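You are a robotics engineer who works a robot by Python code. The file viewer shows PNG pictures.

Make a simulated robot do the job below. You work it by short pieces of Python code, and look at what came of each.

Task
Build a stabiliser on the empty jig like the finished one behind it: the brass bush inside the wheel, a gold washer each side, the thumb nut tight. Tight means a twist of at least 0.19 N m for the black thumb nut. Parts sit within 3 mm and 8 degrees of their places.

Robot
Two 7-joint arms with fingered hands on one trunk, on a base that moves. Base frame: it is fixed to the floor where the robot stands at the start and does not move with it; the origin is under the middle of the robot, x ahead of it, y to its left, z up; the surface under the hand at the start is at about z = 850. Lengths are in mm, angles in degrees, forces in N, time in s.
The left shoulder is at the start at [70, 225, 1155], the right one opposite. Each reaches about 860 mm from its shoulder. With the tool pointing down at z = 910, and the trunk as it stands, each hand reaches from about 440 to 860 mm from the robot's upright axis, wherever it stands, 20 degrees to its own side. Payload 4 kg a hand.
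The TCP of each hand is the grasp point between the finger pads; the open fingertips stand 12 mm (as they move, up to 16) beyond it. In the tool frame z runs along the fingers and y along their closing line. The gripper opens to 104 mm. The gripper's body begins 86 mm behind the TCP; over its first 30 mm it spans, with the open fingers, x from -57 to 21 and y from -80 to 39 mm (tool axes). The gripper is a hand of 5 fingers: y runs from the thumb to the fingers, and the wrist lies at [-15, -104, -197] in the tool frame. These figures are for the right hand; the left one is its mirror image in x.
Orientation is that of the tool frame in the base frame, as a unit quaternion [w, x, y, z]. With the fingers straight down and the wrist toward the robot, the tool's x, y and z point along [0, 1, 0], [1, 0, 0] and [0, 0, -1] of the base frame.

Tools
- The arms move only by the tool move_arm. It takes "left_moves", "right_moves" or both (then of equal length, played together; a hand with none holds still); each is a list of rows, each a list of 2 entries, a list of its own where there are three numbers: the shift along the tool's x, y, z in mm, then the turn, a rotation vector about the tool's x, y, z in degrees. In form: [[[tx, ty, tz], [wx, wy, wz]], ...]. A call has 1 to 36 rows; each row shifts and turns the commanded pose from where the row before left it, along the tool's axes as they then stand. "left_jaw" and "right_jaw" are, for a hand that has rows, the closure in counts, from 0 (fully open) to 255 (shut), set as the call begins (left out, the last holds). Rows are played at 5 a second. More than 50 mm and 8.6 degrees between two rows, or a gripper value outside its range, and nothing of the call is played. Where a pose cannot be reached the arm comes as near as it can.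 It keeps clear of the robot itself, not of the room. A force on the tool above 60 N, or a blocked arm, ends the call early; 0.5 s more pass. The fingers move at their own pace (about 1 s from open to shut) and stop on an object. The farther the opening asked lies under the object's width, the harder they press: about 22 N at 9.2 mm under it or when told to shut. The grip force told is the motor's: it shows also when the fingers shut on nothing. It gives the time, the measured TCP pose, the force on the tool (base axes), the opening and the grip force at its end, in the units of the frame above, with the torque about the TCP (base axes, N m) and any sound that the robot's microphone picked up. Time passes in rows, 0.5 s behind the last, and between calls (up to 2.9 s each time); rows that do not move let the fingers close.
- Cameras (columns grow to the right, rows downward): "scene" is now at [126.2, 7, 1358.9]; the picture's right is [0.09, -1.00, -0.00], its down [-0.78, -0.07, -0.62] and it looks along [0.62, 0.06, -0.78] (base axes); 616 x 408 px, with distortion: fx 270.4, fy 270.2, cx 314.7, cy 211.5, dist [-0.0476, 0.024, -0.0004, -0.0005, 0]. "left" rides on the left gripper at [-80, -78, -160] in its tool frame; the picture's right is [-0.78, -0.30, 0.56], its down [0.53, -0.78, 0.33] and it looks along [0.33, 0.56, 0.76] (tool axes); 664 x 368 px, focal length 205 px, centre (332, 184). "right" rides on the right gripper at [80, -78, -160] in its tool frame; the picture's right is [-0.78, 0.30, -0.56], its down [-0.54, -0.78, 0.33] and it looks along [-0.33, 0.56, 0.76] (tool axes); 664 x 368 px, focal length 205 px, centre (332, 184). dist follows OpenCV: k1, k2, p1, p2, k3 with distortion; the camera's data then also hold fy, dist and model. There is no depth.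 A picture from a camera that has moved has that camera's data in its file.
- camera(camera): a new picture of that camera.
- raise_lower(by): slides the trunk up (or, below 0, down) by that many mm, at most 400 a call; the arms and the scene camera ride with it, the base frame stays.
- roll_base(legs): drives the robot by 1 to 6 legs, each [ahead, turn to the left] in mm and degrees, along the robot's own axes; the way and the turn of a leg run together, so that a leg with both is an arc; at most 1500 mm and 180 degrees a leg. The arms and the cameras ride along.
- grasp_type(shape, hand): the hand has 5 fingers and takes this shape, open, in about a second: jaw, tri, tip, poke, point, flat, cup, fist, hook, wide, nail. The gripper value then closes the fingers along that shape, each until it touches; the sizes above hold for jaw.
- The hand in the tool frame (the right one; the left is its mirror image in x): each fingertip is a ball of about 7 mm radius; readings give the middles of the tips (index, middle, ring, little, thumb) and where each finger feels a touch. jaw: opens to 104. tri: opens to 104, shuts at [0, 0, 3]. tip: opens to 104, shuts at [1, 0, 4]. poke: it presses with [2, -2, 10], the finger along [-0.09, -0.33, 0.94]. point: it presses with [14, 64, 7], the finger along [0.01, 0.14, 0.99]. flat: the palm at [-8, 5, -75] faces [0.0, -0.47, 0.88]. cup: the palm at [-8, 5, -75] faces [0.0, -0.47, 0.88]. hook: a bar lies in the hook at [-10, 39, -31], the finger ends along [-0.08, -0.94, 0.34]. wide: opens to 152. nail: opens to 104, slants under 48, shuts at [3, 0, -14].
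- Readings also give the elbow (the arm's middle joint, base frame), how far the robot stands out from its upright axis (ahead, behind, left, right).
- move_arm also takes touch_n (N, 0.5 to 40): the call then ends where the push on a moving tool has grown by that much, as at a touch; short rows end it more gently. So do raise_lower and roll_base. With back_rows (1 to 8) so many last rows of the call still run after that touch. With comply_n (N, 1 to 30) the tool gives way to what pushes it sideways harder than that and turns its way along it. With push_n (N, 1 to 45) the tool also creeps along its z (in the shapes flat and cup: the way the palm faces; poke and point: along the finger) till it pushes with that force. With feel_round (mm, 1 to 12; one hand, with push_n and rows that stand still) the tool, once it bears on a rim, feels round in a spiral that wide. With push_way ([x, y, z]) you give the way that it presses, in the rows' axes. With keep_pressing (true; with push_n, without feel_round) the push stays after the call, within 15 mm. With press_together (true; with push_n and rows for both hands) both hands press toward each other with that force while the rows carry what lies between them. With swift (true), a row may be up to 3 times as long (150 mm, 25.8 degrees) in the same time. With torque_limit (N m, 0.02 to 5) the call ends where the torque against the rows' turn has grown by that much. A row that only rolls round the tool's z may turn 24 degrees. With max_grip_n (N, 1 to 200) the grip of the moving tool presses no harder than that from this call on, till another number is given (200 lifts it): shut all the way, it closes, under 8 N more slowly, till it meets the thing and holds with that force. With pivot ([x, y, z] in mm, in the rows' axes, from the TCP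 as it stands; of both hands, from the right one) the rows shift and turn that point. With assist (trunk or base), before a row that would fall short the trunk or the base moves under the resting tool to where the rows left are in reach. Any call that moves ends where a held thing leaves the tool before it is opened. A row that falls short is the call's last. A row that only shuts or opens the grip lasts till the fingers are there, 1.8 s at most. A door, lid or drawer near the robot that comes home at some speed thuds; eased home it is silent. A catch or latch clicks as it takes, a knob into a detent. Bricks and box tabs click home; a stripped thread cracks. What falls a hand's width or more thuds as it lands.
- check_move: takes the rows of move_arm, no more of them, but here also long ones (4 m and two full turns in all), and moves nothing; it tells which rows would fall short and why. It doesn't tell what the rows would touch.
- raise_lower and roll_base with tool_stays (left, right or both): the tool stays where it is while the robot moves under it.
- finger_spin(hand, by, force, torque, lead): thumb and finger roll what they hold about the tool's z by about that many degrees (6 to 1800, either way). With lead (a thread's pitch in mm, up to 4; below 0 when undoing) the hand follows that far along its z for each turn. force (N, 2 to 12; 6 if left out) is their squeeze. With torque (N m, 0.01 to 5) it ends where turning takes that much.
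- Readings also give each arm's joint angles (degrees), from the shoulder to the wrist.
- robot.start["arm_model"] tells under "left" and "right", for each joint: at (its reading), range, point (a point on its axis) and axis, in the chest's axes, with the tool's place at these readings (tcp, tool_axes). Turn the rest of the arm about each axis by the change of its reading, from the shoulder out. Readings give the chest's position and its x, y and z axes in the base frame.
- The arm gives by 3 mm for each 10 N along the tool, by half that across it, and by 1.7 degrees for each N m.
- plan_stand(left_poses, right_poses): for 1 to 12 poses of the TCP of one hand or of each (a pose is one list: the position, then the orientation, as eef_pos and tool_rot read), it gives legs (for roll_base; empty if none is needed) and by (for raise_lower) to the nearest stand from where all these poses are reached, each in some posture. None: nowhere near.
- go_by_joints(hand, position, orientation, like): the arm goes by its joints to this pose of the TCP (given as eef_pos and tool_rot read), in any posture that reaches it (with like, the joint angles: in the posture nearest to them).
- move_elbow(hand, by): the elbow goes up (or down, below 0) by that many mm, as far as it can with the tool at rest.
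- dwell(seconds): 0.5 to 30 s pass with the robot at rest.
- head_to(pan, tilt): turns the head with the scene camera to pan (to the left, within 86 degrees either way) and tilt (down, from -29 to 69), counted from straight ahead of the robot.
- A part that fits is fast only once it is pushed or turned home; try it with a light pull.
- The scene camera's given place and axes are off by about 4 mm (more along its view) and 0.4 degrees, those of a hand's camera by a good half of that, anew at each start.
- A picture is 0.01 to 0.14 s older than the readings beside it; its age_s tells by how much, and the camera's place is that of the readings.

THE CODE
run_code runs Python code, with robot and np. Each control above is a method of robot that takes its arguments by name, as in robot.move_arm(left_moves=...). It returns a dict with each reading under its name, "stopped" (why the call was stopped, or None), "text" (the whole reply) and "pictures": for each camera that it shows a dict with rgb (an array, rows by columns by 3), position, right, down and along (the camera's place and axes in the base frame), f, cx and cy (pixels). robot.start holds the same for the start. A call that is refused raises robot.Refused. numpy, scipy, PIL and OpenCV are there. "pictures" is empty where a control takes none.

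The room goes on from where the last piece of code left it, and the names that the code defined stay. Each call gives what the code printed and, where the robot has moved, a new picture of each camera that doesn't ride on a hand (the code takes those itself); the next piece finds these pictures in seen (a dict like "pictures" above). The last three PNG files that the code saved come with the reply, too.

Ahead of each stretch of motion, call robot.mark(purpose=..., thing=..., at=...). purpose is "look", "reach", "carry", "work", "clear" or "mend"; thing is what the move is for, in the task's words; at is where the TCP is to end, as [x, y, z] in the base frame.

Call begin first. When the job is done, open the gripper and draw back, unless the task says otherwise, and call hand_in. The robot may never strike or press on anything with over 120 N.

Request:
begin()

```text
The code runs in /workdir/runs/start0.
t: 0.0
left_eef_pos: [488.4, 145.3, 1147.2]
left_tool_rot: [0.0, 0.707, 0.707, 0.0]
left_force: [0.5, 0.7, 0.1]
left_ft_torque: [0.02, -0.01, 0.0]
left_grip_width: 103.3
left_grip_force: 0.0
left_shape: jaw
left_fingertips: [[-5.9, 57.6, 2.9], [11.2, 59.1, 3.2], [28.5, 60.3, -0.5], [42.5, 57.2, -19.1], [-0.8, -59.2, 2.4]]
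left_joint angles: [97.4, 41.0, -61.2, 116.4, 73.4, -106.6, 67.3]
left_elbow: [327.1, 429.9, 1198.1]
right_eef_pos: [553.6, -272.4, 1144.4]
right_tool_rot: [0.0, 0.707, 0.707, 0.0]
right_force: [-0.4, -0.1, 0.2]
right_ft_torque: [-0.01, 0.01, -0.02]
right_grip_width: 103.5
right_grip_force: 0.0
right_shape: jaw
right_fingertips: [[6.2, 57.7, 2.9], [-10.7, 59.1, 4.7], [-28.2, 58.9, 0.1], [-43.1, 56.6, -19.6], [0.0, -59.1, 1.6]]
right_joint angles: [82.9, 49.7, -44.4, 103.8, -114.5, 104.2, -140.2]
right_elbow: [291.9, -466.4, 1142.3]
trunk travel left (down, up): [-650.0, 290.0]
robot x, y, heading: [0.2, 2.9, 0.1]
stands out: [629.0, 270.0, 504.0, 549.0]
chest position: [0.2, -0.2, 1155.3]
chest axes: [[1.0, 0.0, -0.0002], [0.0, 1.0, 0.0], [0.0002, 0.0, 1.0]]
head pan, tilt: [5.3, 51.6]
at 0 s; pictures: scene
```

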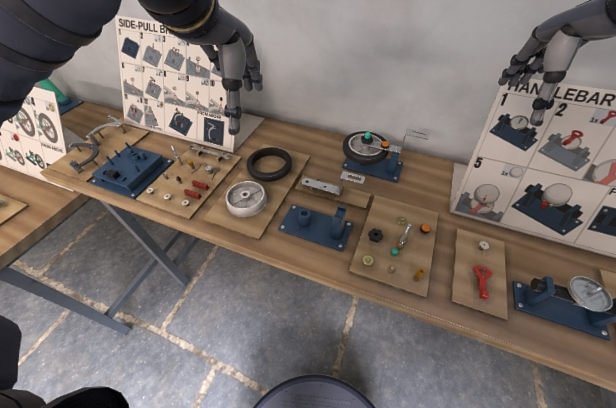

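```python
import cv2, os
from PIL import Image
print(robot.start.keys())
print(robot.start['text'] if 'text' in robot.start else '')
p=robot.start['pictures']['scene']
print({k:v for k,v in p.items() if k!='rgb'})
print(robot.start['arm_model'])
def crop(p,x0,y0,x1,y1,s,name):
    im=p['rgb'][y0:y1,x0:x1]
    im=cv2.resize(im,None,fx=s,fy=s,interpolation=cv2.INTER_CUBIC)
    Image.fromarray(im).save(name)
crop(p,200,110,460,310,5,'a.png')
print(os.getcwd())
print([m for m in dir(robot) if not m.startswith('_')])
```

```text
dict_keys(['stopped', 'text', 't', 'left_eef_pos', 'left_tool_rot', 'left_force', 'left_ft_torque', 'left_grip_width', 'left_grip_force', 'left_shape', 'left_fingertips', 'left_joint angles', 'left_elbow', 'right_eef_pos', 'right_tool_rot', 'right_force', 'right_ft_torque', 'right_grip_width', 'right_grip_force', 'right_shape', 'right_fingertips', 'right_joint angles', 'right_elbow', 'trunk travel left (down, up)', 'robot x, y, heading', 'stands out', 'chest position', 'chest axes', 'head pan, tilt', 'pictures', 'arm_model'])
t: 0.0
left_eef_pos: [488.4, 145.3, 1147.2]
left_tool_rot: [0.0, 0.707, 0.707, 0.0]
left_force: [0.5, 0.7, 0.1]
left_ft_torque: [0.02, -0.01, 0.0]
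left_grip_width: 103.3
left_grip_force: 0.0
left_shape: jaw
left_fingertips: [[-5.9, 57.6, 2.9], [11.2, 59.1, 3.2], [28.5, 60.3, -0.5], [42.5, 57.2, -19.1], [-0.8, -59.2, 2.4]]
left_joint angles: [97.4, 41.0, -61.2, 116.4, 73.4, -106.6, 67.3]
left_elbow: [327.1, 429.9, 1198.1]
right_eef_pos: [553.6, -272.4, 1144.4]
right_tool_rot: [0.0, 0.707, 0.707, 0.0]
right_force: [-0.4, -0.1, 0.2]
right_ft_torque: [-0.01, 0.01, -0.02]
right_grip_width: 103.5
right_grip_force: 0.0
right_shape: jaw
right_fingertips: [[6.2, 57.7, 2.9], [-10.7, 59.1, 4.7], [-28.2, 58.9, 0.1], [-43.1, 56.6, -19.6], [0.0, -59.1, 1.6]]
right_joint angles: [82.9, 49.7, -44.4, 103.8, -114.5, 104.2, -140.2]
right_elbow: [291.9, -466.4, 1142.3]
trunk travel left (down, up): [-650.0, 290.0]
robot x, y, heading: [0.2, 2.9, 0.1]
stands out: [629.0, 270.0, 504.0, 549.0]
chest position: [0.2, -0.2, 1155.3]
chest axes: [[1.0, 0.0, -0.0002], [0.0, 1.0, 0.0], [0.0002, 0.0, 1.0]]
head pan, tilt: [5.3, 51.6]
{'position': array([ 126.2,    7. , 1358.9]), 'right': array([ 9.160e-02, -9.958e-01, -1.000e-04]), 'down': array([-0.7805, -0.0718, -0.621 ]), 'along': array([ 0.6184,  0.0569, -0.7838]), 'f': 270.4, 'cx': 314.7, 'cy': 211.5, 'fy': 270.2, 'dist': array([-0.0476,  0.024 , -0.0004, -0.0005,  0.    ]), 'model': 'radial', 'age_s': 0.035}
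{'left': {'at': [97.36, 41.04, -61.2, 116.38, 73.38, -106.62, 67.34], 'range': [[-66.0, 170.0], [-23.0, 147.0], [-147.0, 147.0], [2.0, 144.0], [-164.0, 164.0], [-115.0, 115.0], [-172.0, 172.0]], 'point': [[69.8, 155.0, 0.1], [69.8, 225.0, 0.1], [143.8, 290.0, 9.6], [326.8, 428.5, 43.0], [357.0, 346.7, 94.4], [383.0, 160.4, 189.5], [416.1, 160.4, 145.6]], 'axis': [[0.0, -1.0, 0.0], [-0.1283, 0.0, 0.9917], [-0.748, -0.6566, -0.0967], [0.4261, -0.3634, -0.8285], [-0.1234, 0.8839, -0.4511], [-0.7369, -0.3861, -0.5549], [-0.6016, 0.0001, 0.7988]], 'slides': [False, False, False, False, False, False, False], 'tcp': [487.4, 145.3, -7.8], 'tool_axes': [[-0.0008, 1.0, -0.0006], [1.0, 0.0008, -0.0003], [-0.0003, -0.0006, -1.0]]}, 'right': {'at': [82.92, 49.73, -44.41, 103.81, -114.54, 104.18, -140.16], 'range': [[-66.0, 170.0], [-23.0, 147.0], [-147.0, 147.0], [2.0, 144.0], [-164.0, 164.0], [-115.0, 115.0], [-172.0, 172.0]], 'point': [[69.8, -155.0, 0.1], [69.8, -225.0, 0.1], [133.3, -300.5, -7.8], [293.8, -467.7, -13.3], [353.5, -418.7, 52.1], [447.7, -287.8, 187.7], [480.8, -287.8, 143.8]], 'axis': [[0.0, -1.0, 0.0], [-0.1231, 0.0, -0.9924], [0.6414, -0.7631, -0.0796], [-0.4548, -0.4617, 0.7615], [0.4469, 0.6214, 0.6436], [-0.5119, 0.7676, -0.3856], [0.6018, 0.0002, -0.7986]], 'slides': [False, False, False, False, False, False, False], 'tcp': [552.2, -272.7, -9.5], 'tool_axes': [[-0.0004, 1.0, -0.0001], [1.0, 0.0004, 0.0], [0.0, -0.0001, -1.0]]}}
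/workdir/runs/start0
['Refused', 'start']
at 0 s; pictures: a.png
```

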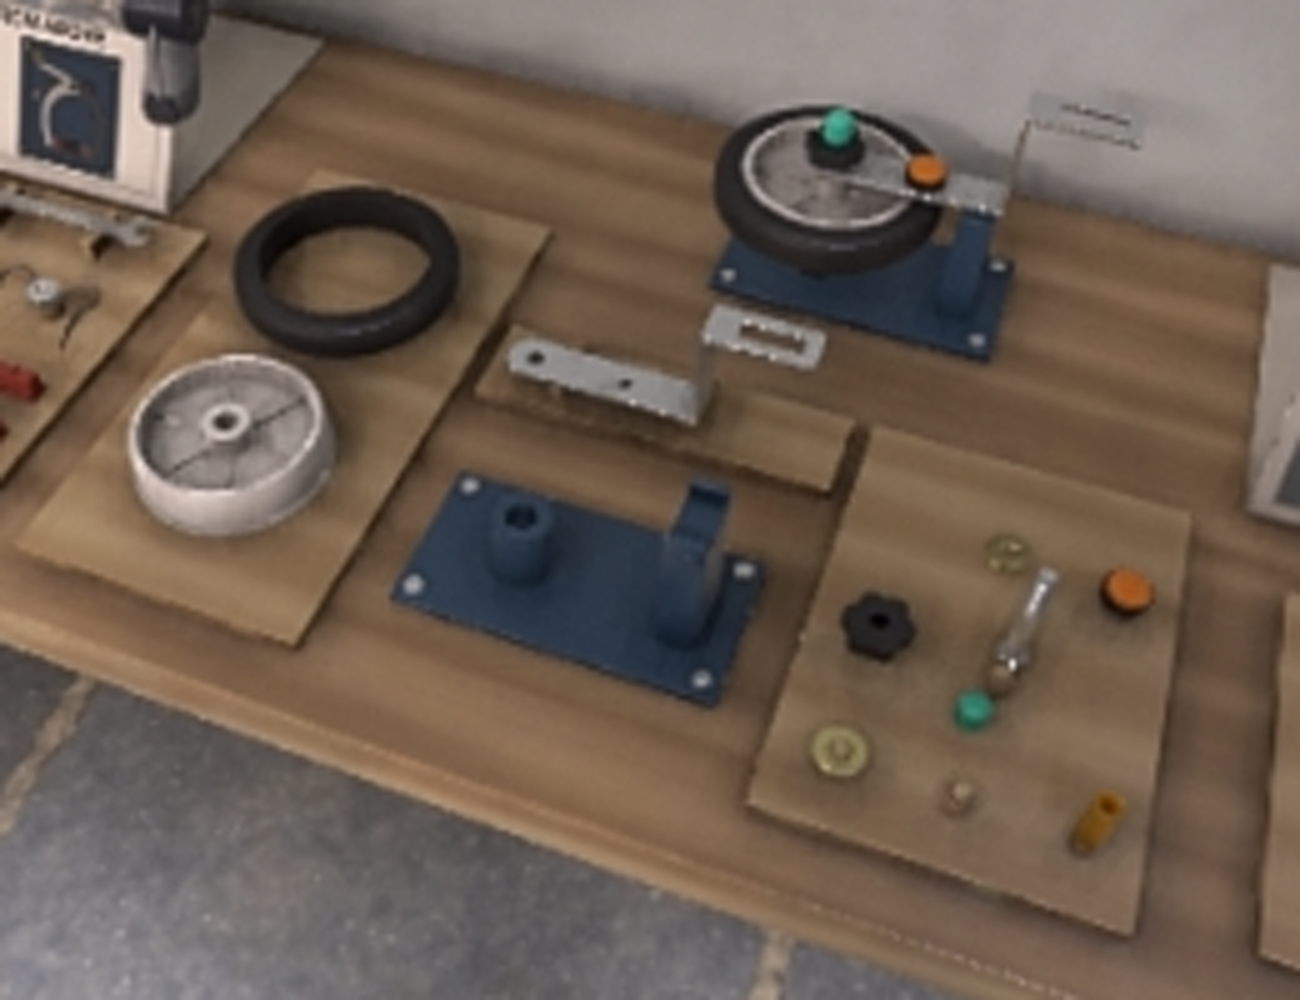

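```python
PL=robot.camera(camera='left'); PR=robot.camera(camera='right')
print(PL['text']); 
pl=PL['pictures']['left']; pr=PR['pictures']['right']
for q in (pl,pr): print({k:v for k,v in q.items() if k!='rgb'})
crop(pl,0,0,664,368,2,'a.png'); crop(pr,0,0,664,368,2,'b.png')
crop(p,0,0,616,408,2.5,'c.png')
```

```text
taken
{'position': array([ 410.8,   65.4, 1305.8]), 'right': array([-0.2946, -0.7772, -0.556 ]), 'down': array([-0.7778,  0.533 , -0.333 ]), 'along': array([ 0.5552,  0.3344, -0.7615]), 'f': 205.3, 'cx': 332.0, 'cy': 184.0, 'age_s': 0.04}
{'position': array([ 475.7, -191.9, 1304.5]), 'right': array([ 0.2964, -0.7753,  0.5578]), 'down': array([-0.7764, -0.5356, -0.332 ]), 'along': array([ 0.5561, -0.3347, -0.7607]), 'f': 205.3, 'cx': 332.0, 'cy': 184.0, 'age_s': 0.045}
at 0 s; pictures: a.png, b.png, c.png
```

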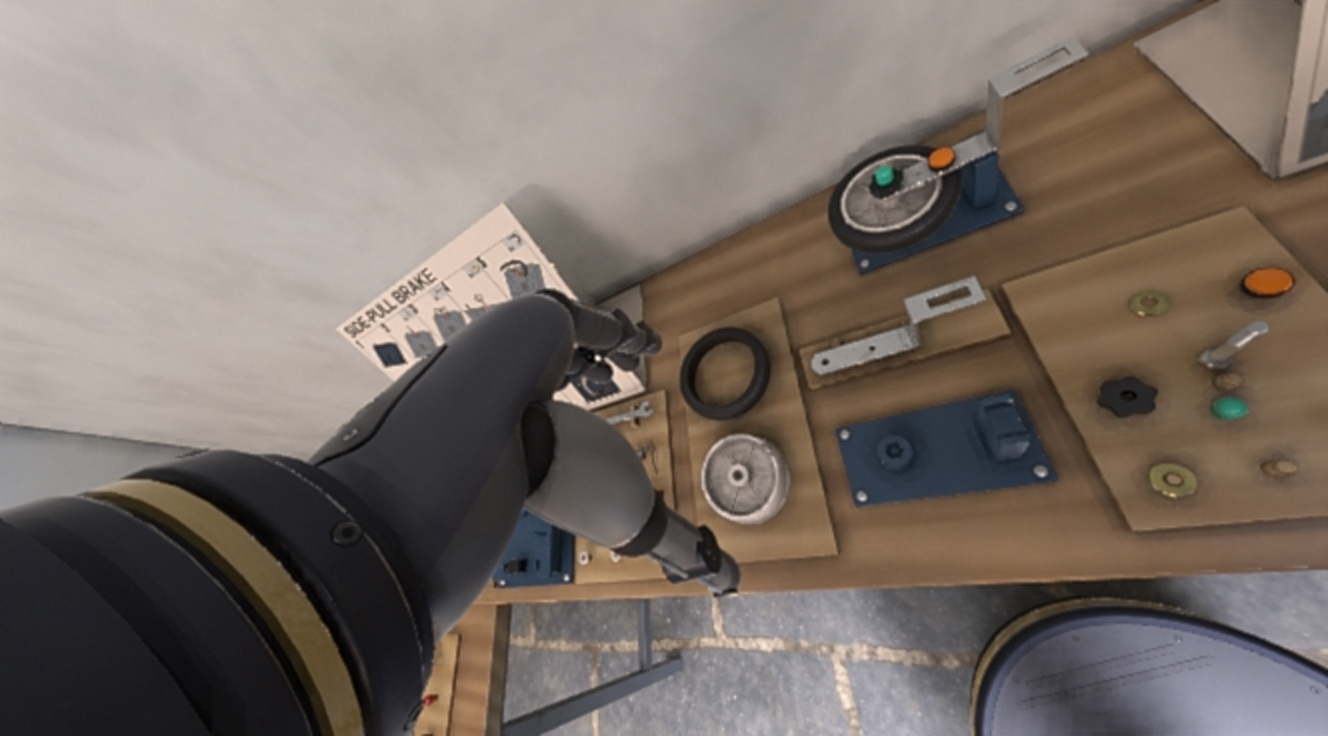

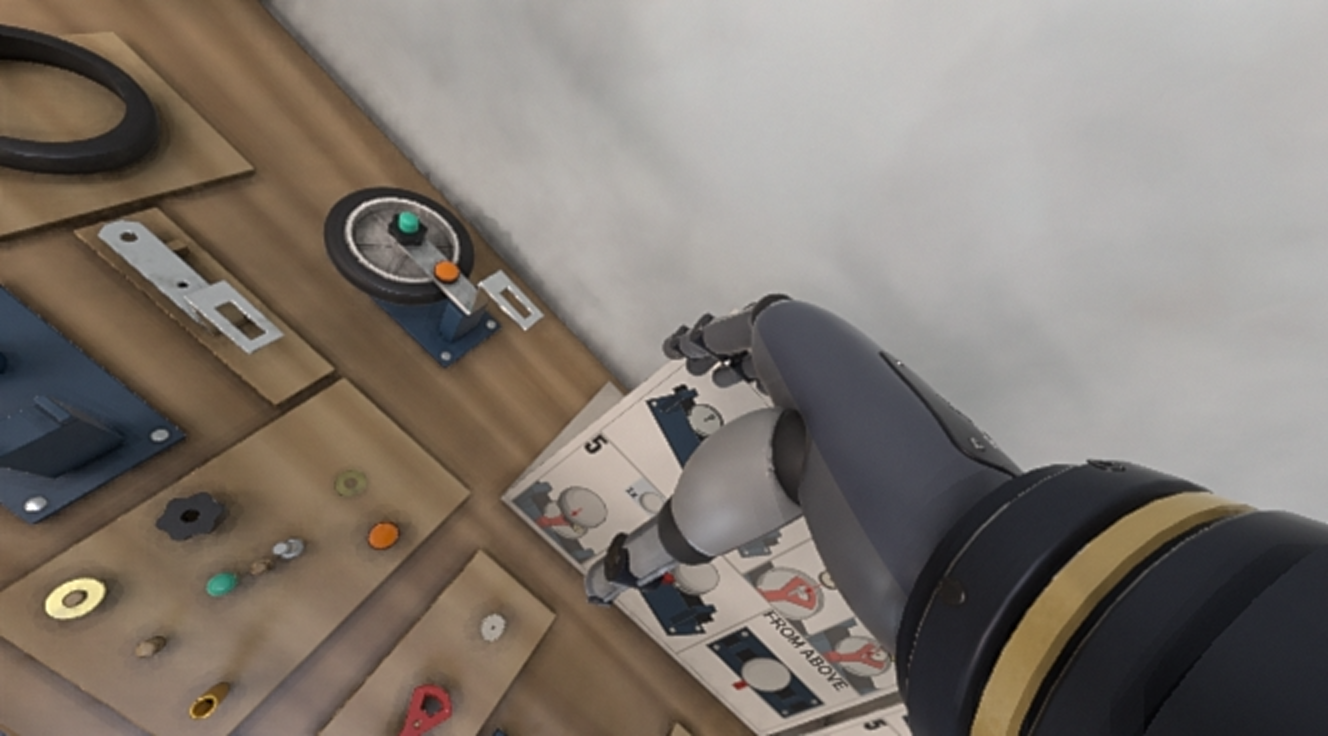

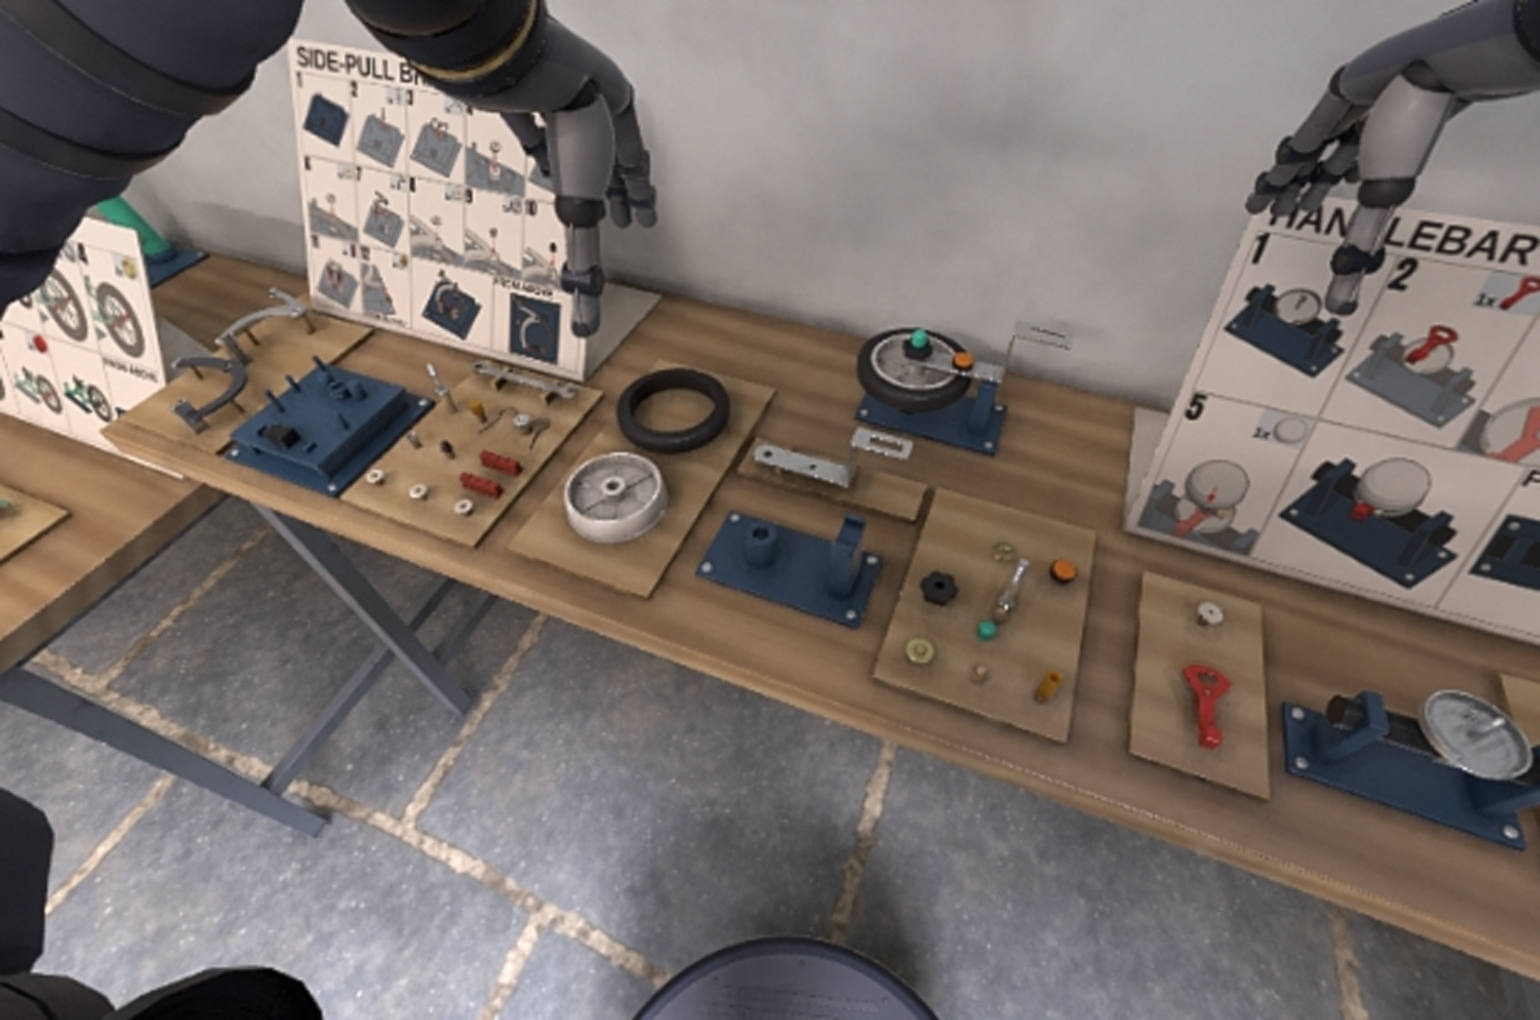

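```python
def snap(cam,n=6):
    acc=None
    for i in range(n):
        r=robot.camera(camera=cam); q=r['pictures'][cam]
        acc=q['rgb'].astype(float) if acc is None else acc+q['rgb']
    q=dict(q); q['rgb']=(acc/n).round().astype(np.uint8); return q
def cropm(p,x0,y0,x1,y1,s,name=None,gamma=1.0,grid=None):
    im=p['rgb'][y0:y1,x0:x1]
    im=cv2.resize(im,None,fx=s,fy=s,interpolation=cv2.INTER_CUBIC)
    if gamma!=1: im=(255*(im/255.)**gamma).astype(np.uint8)
    im=im.copy()
    if grid:
        for x in range((x0//grid+1)*grid,x1,grid):
            X=int((x-x0+0.5)*s); cv2.line(im,(X,0),(X,8),(255,255,0),1); cv2.putText(im,str(x),(X-12,20),0,0.4,(255,255,0),1)
        for y in range((y0//grid+1)*grid,y1,grid):
            Y=int((y-y0+0.5)*s); cv2.line(im,(0,Y),(8,Y),(255,255,0),1); cv2.putText(im,str(y),(10,Y+4),0,0.4,(255,255,0),1)
    if name: Image.fromarray(im).save(name)
    return im
S0=snap('scene'); L0=snap('left'); R0=snap('right')
cropm(S0,345,195,445,300,11,'a.png',0.8,10)
cropm(L0,510,100,664,275,7,'b.png',0.8,10)
cropm(R0,0,210,230,368,6,'c.png',0.8,10)
```

```text
at 0 s; pictures: a.png, b.png, c.png
```

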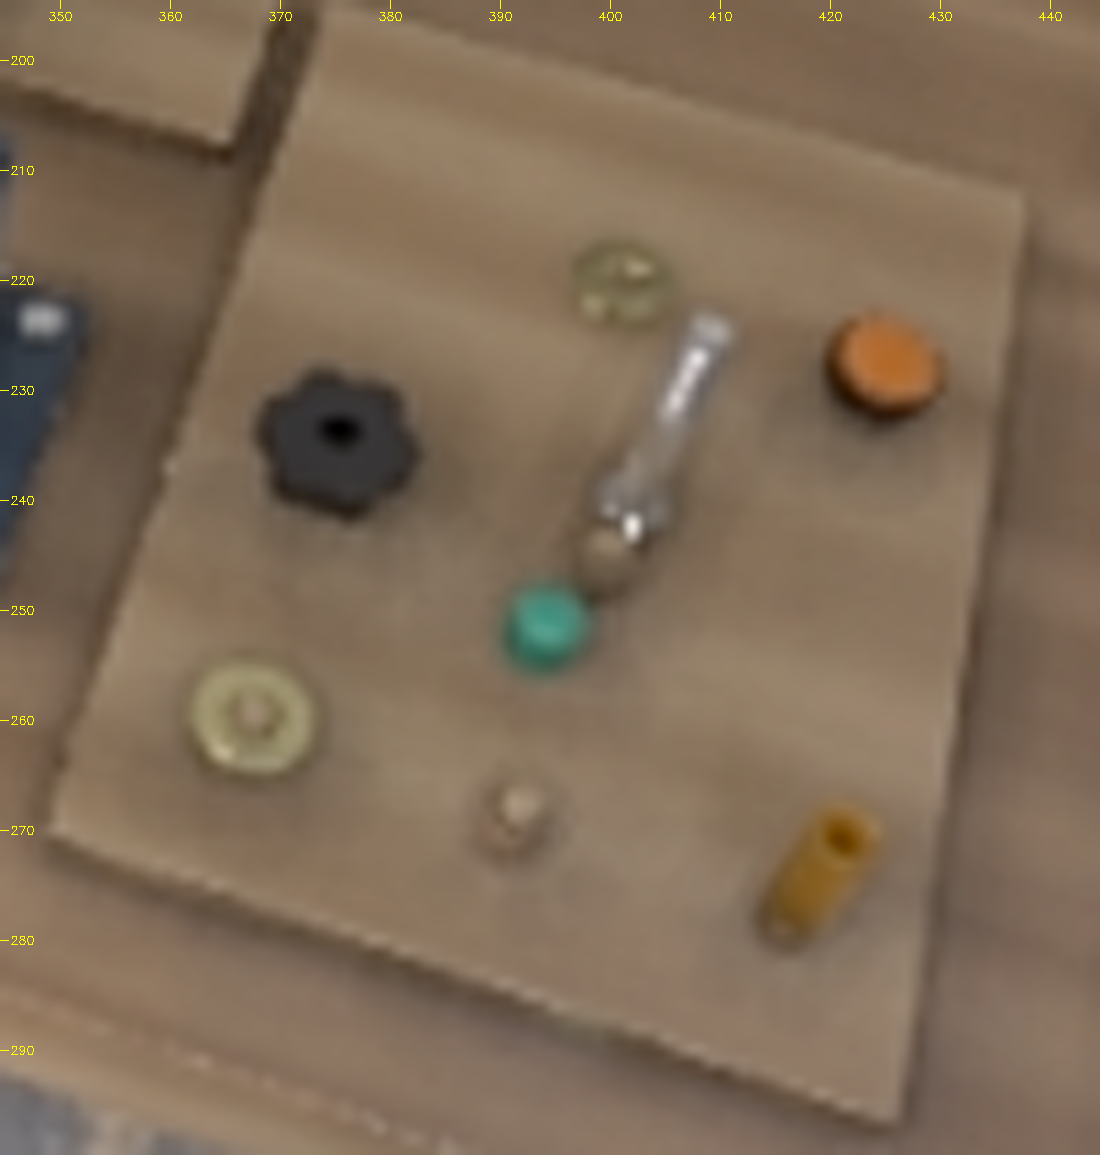

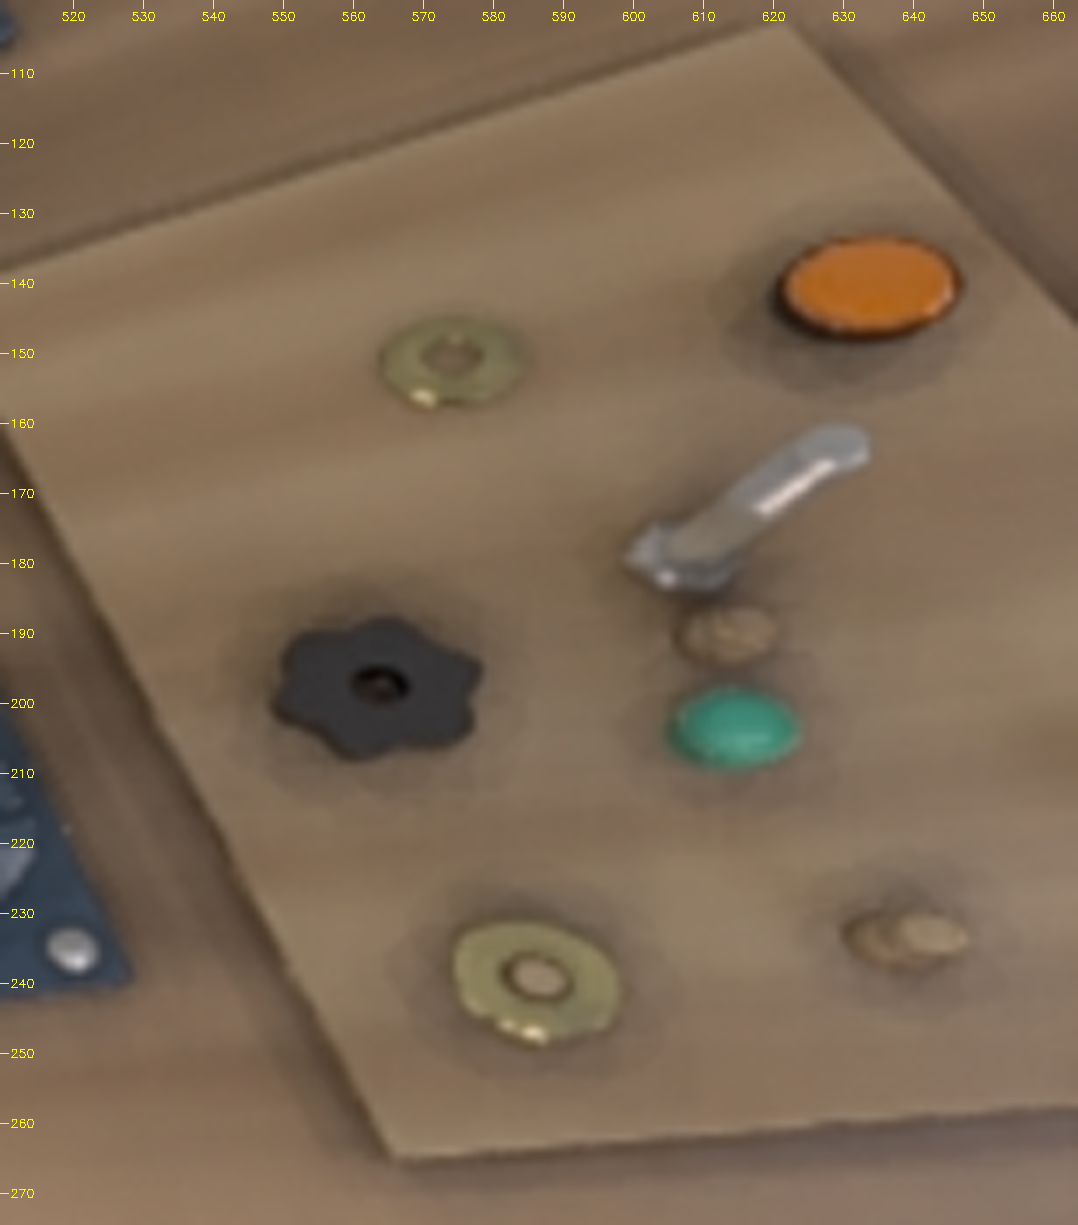

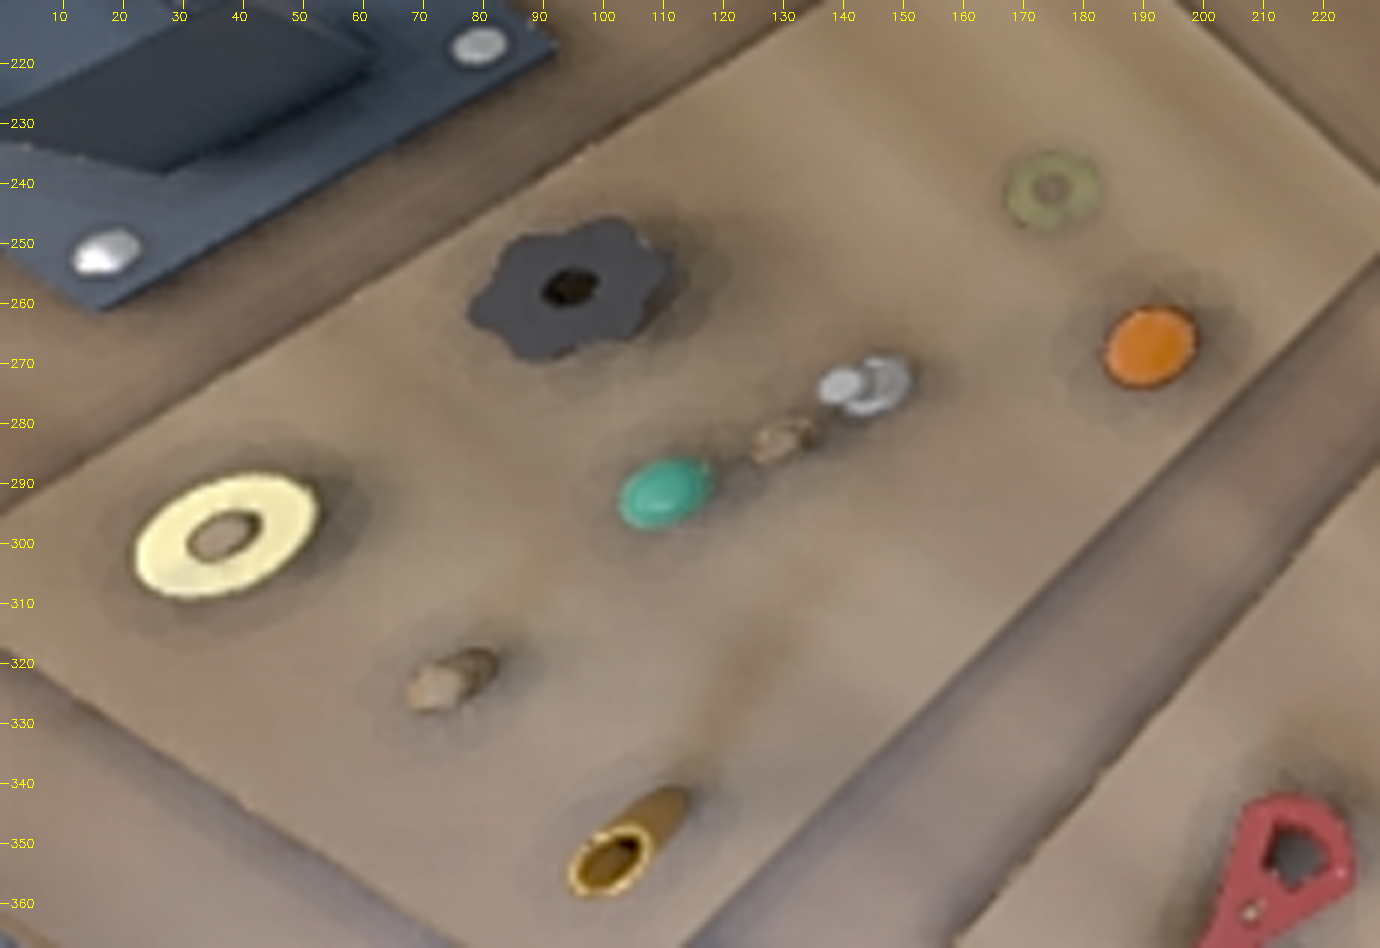

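```python
a=cropm(S0,335,120,435,190,12,None,0.8,10)
Image.fromarray(a).save('a.png')
cropm(L0,405,10,555,145,8,'b.png',0.8,10)
cropm(R0,150,85,285,190,9,'c.png',0.8,10)
```

```text
at 0 s; pictures: a.png, b.png, c.png
```

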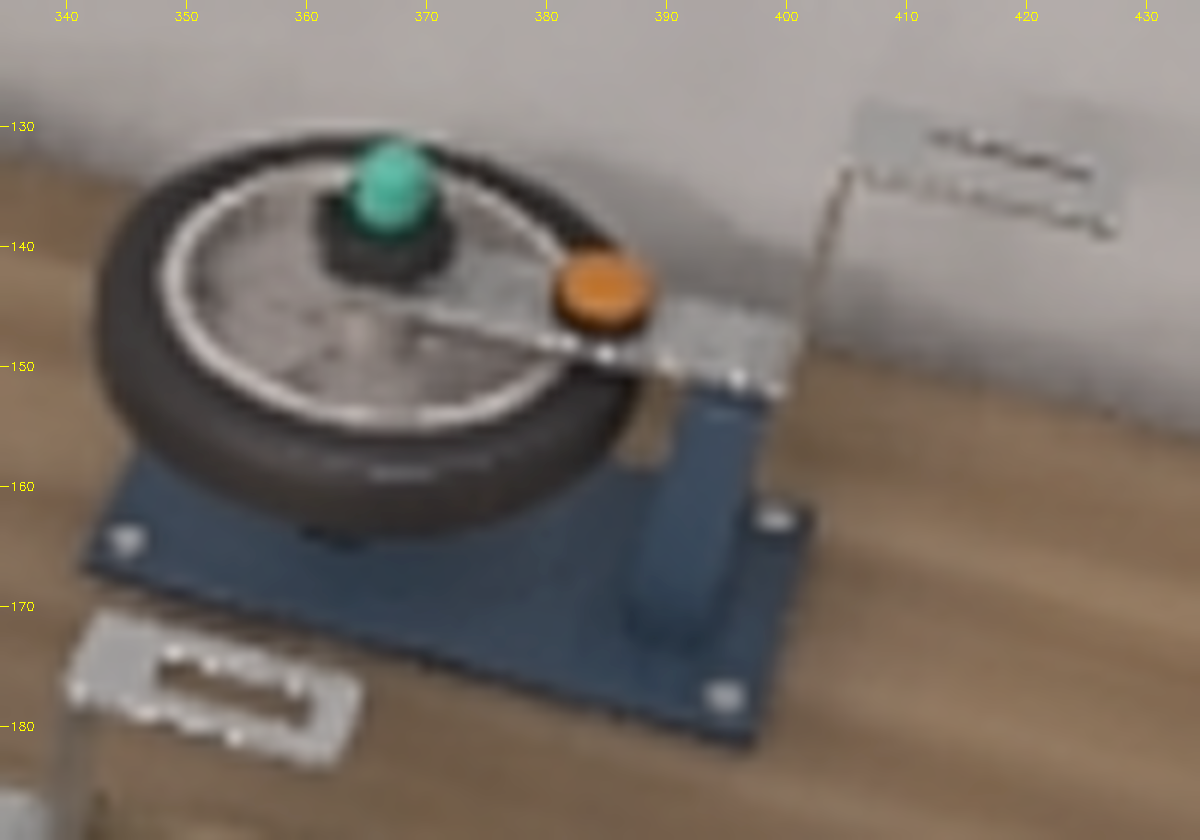

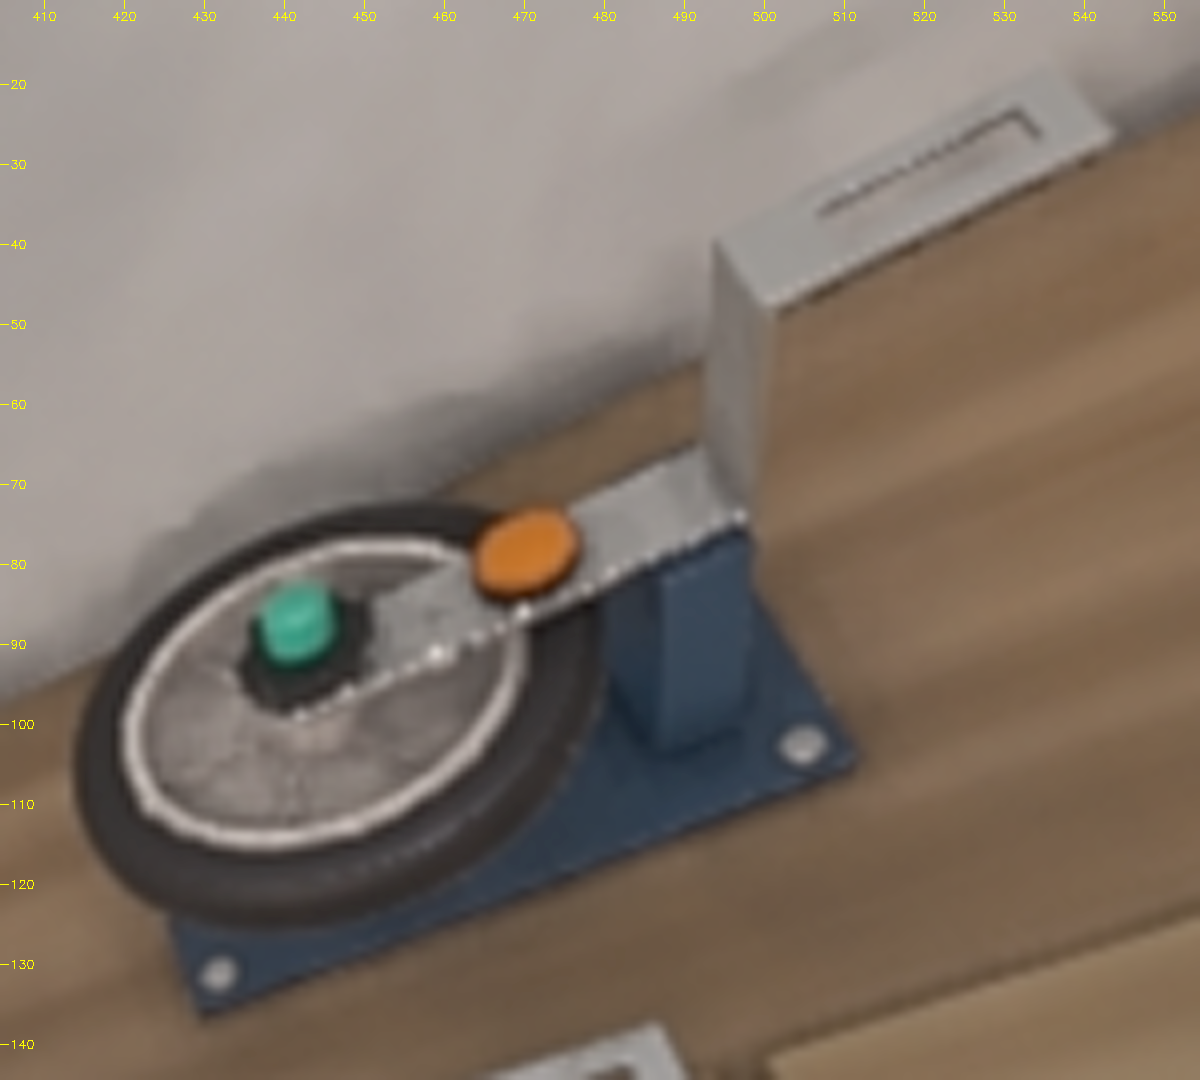

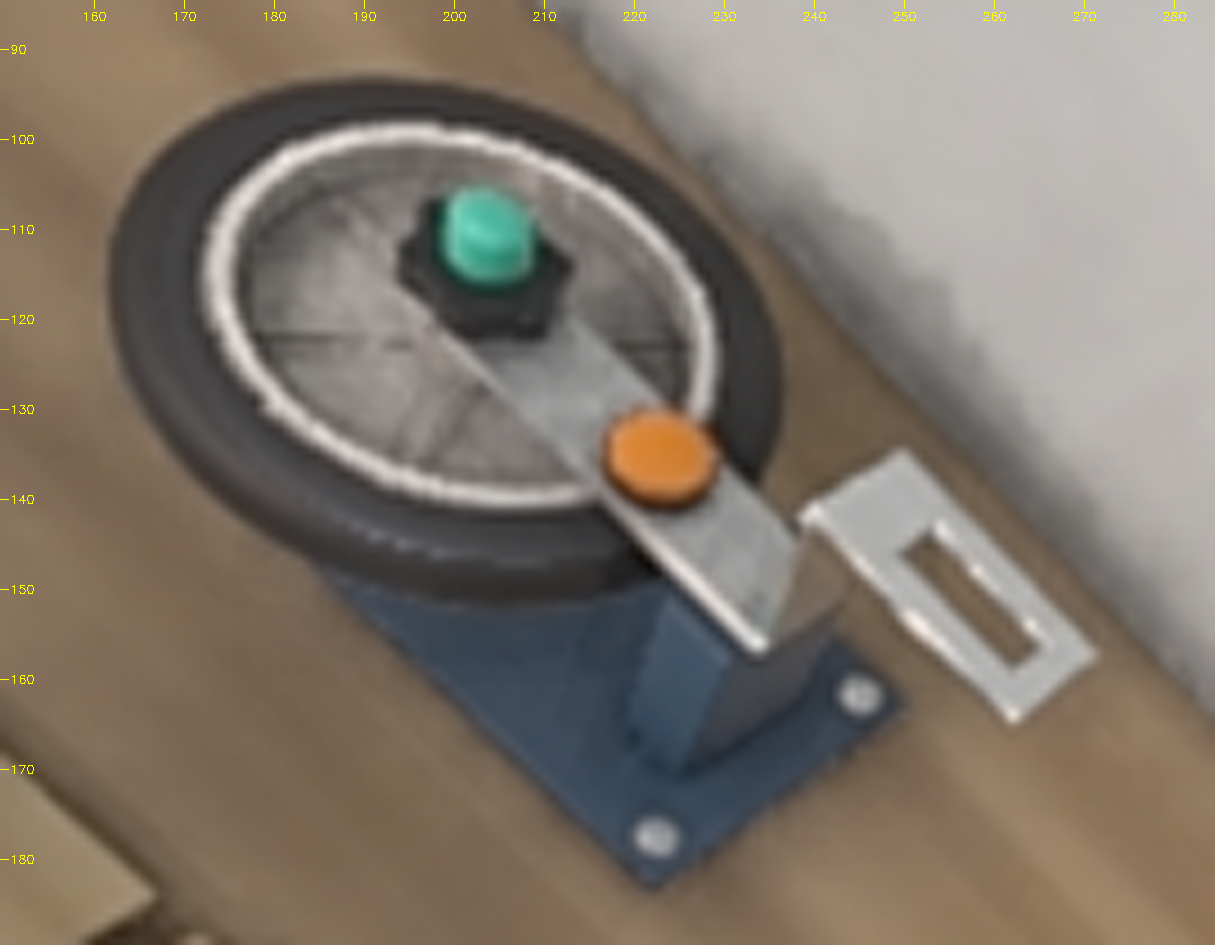

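```python
cropm(S0,270,160,380,255,11,'a.png',0.7,10)
cropm(L0,390,130,540,260,8,'b.png',0.7,10)
a=cropm(S0,215,138,305,225,8,None,0.8,10); b=cropm(L0,330,155,405,270,6,None,0.8,10)
H=max(a.shape[0],b.shape[0]); 
def hcat(ims):
    H=max(i.shape[0] for i in ims)
    return np.hstack([np.pad(i,((0,H-i.shape[0]),(0,4),(0,0))) for i in ims])
Image.fromarray(hcat([a,b])).save('c.png')
```

```text
at 0 s; pictures: a.png, b.png, c.png
```

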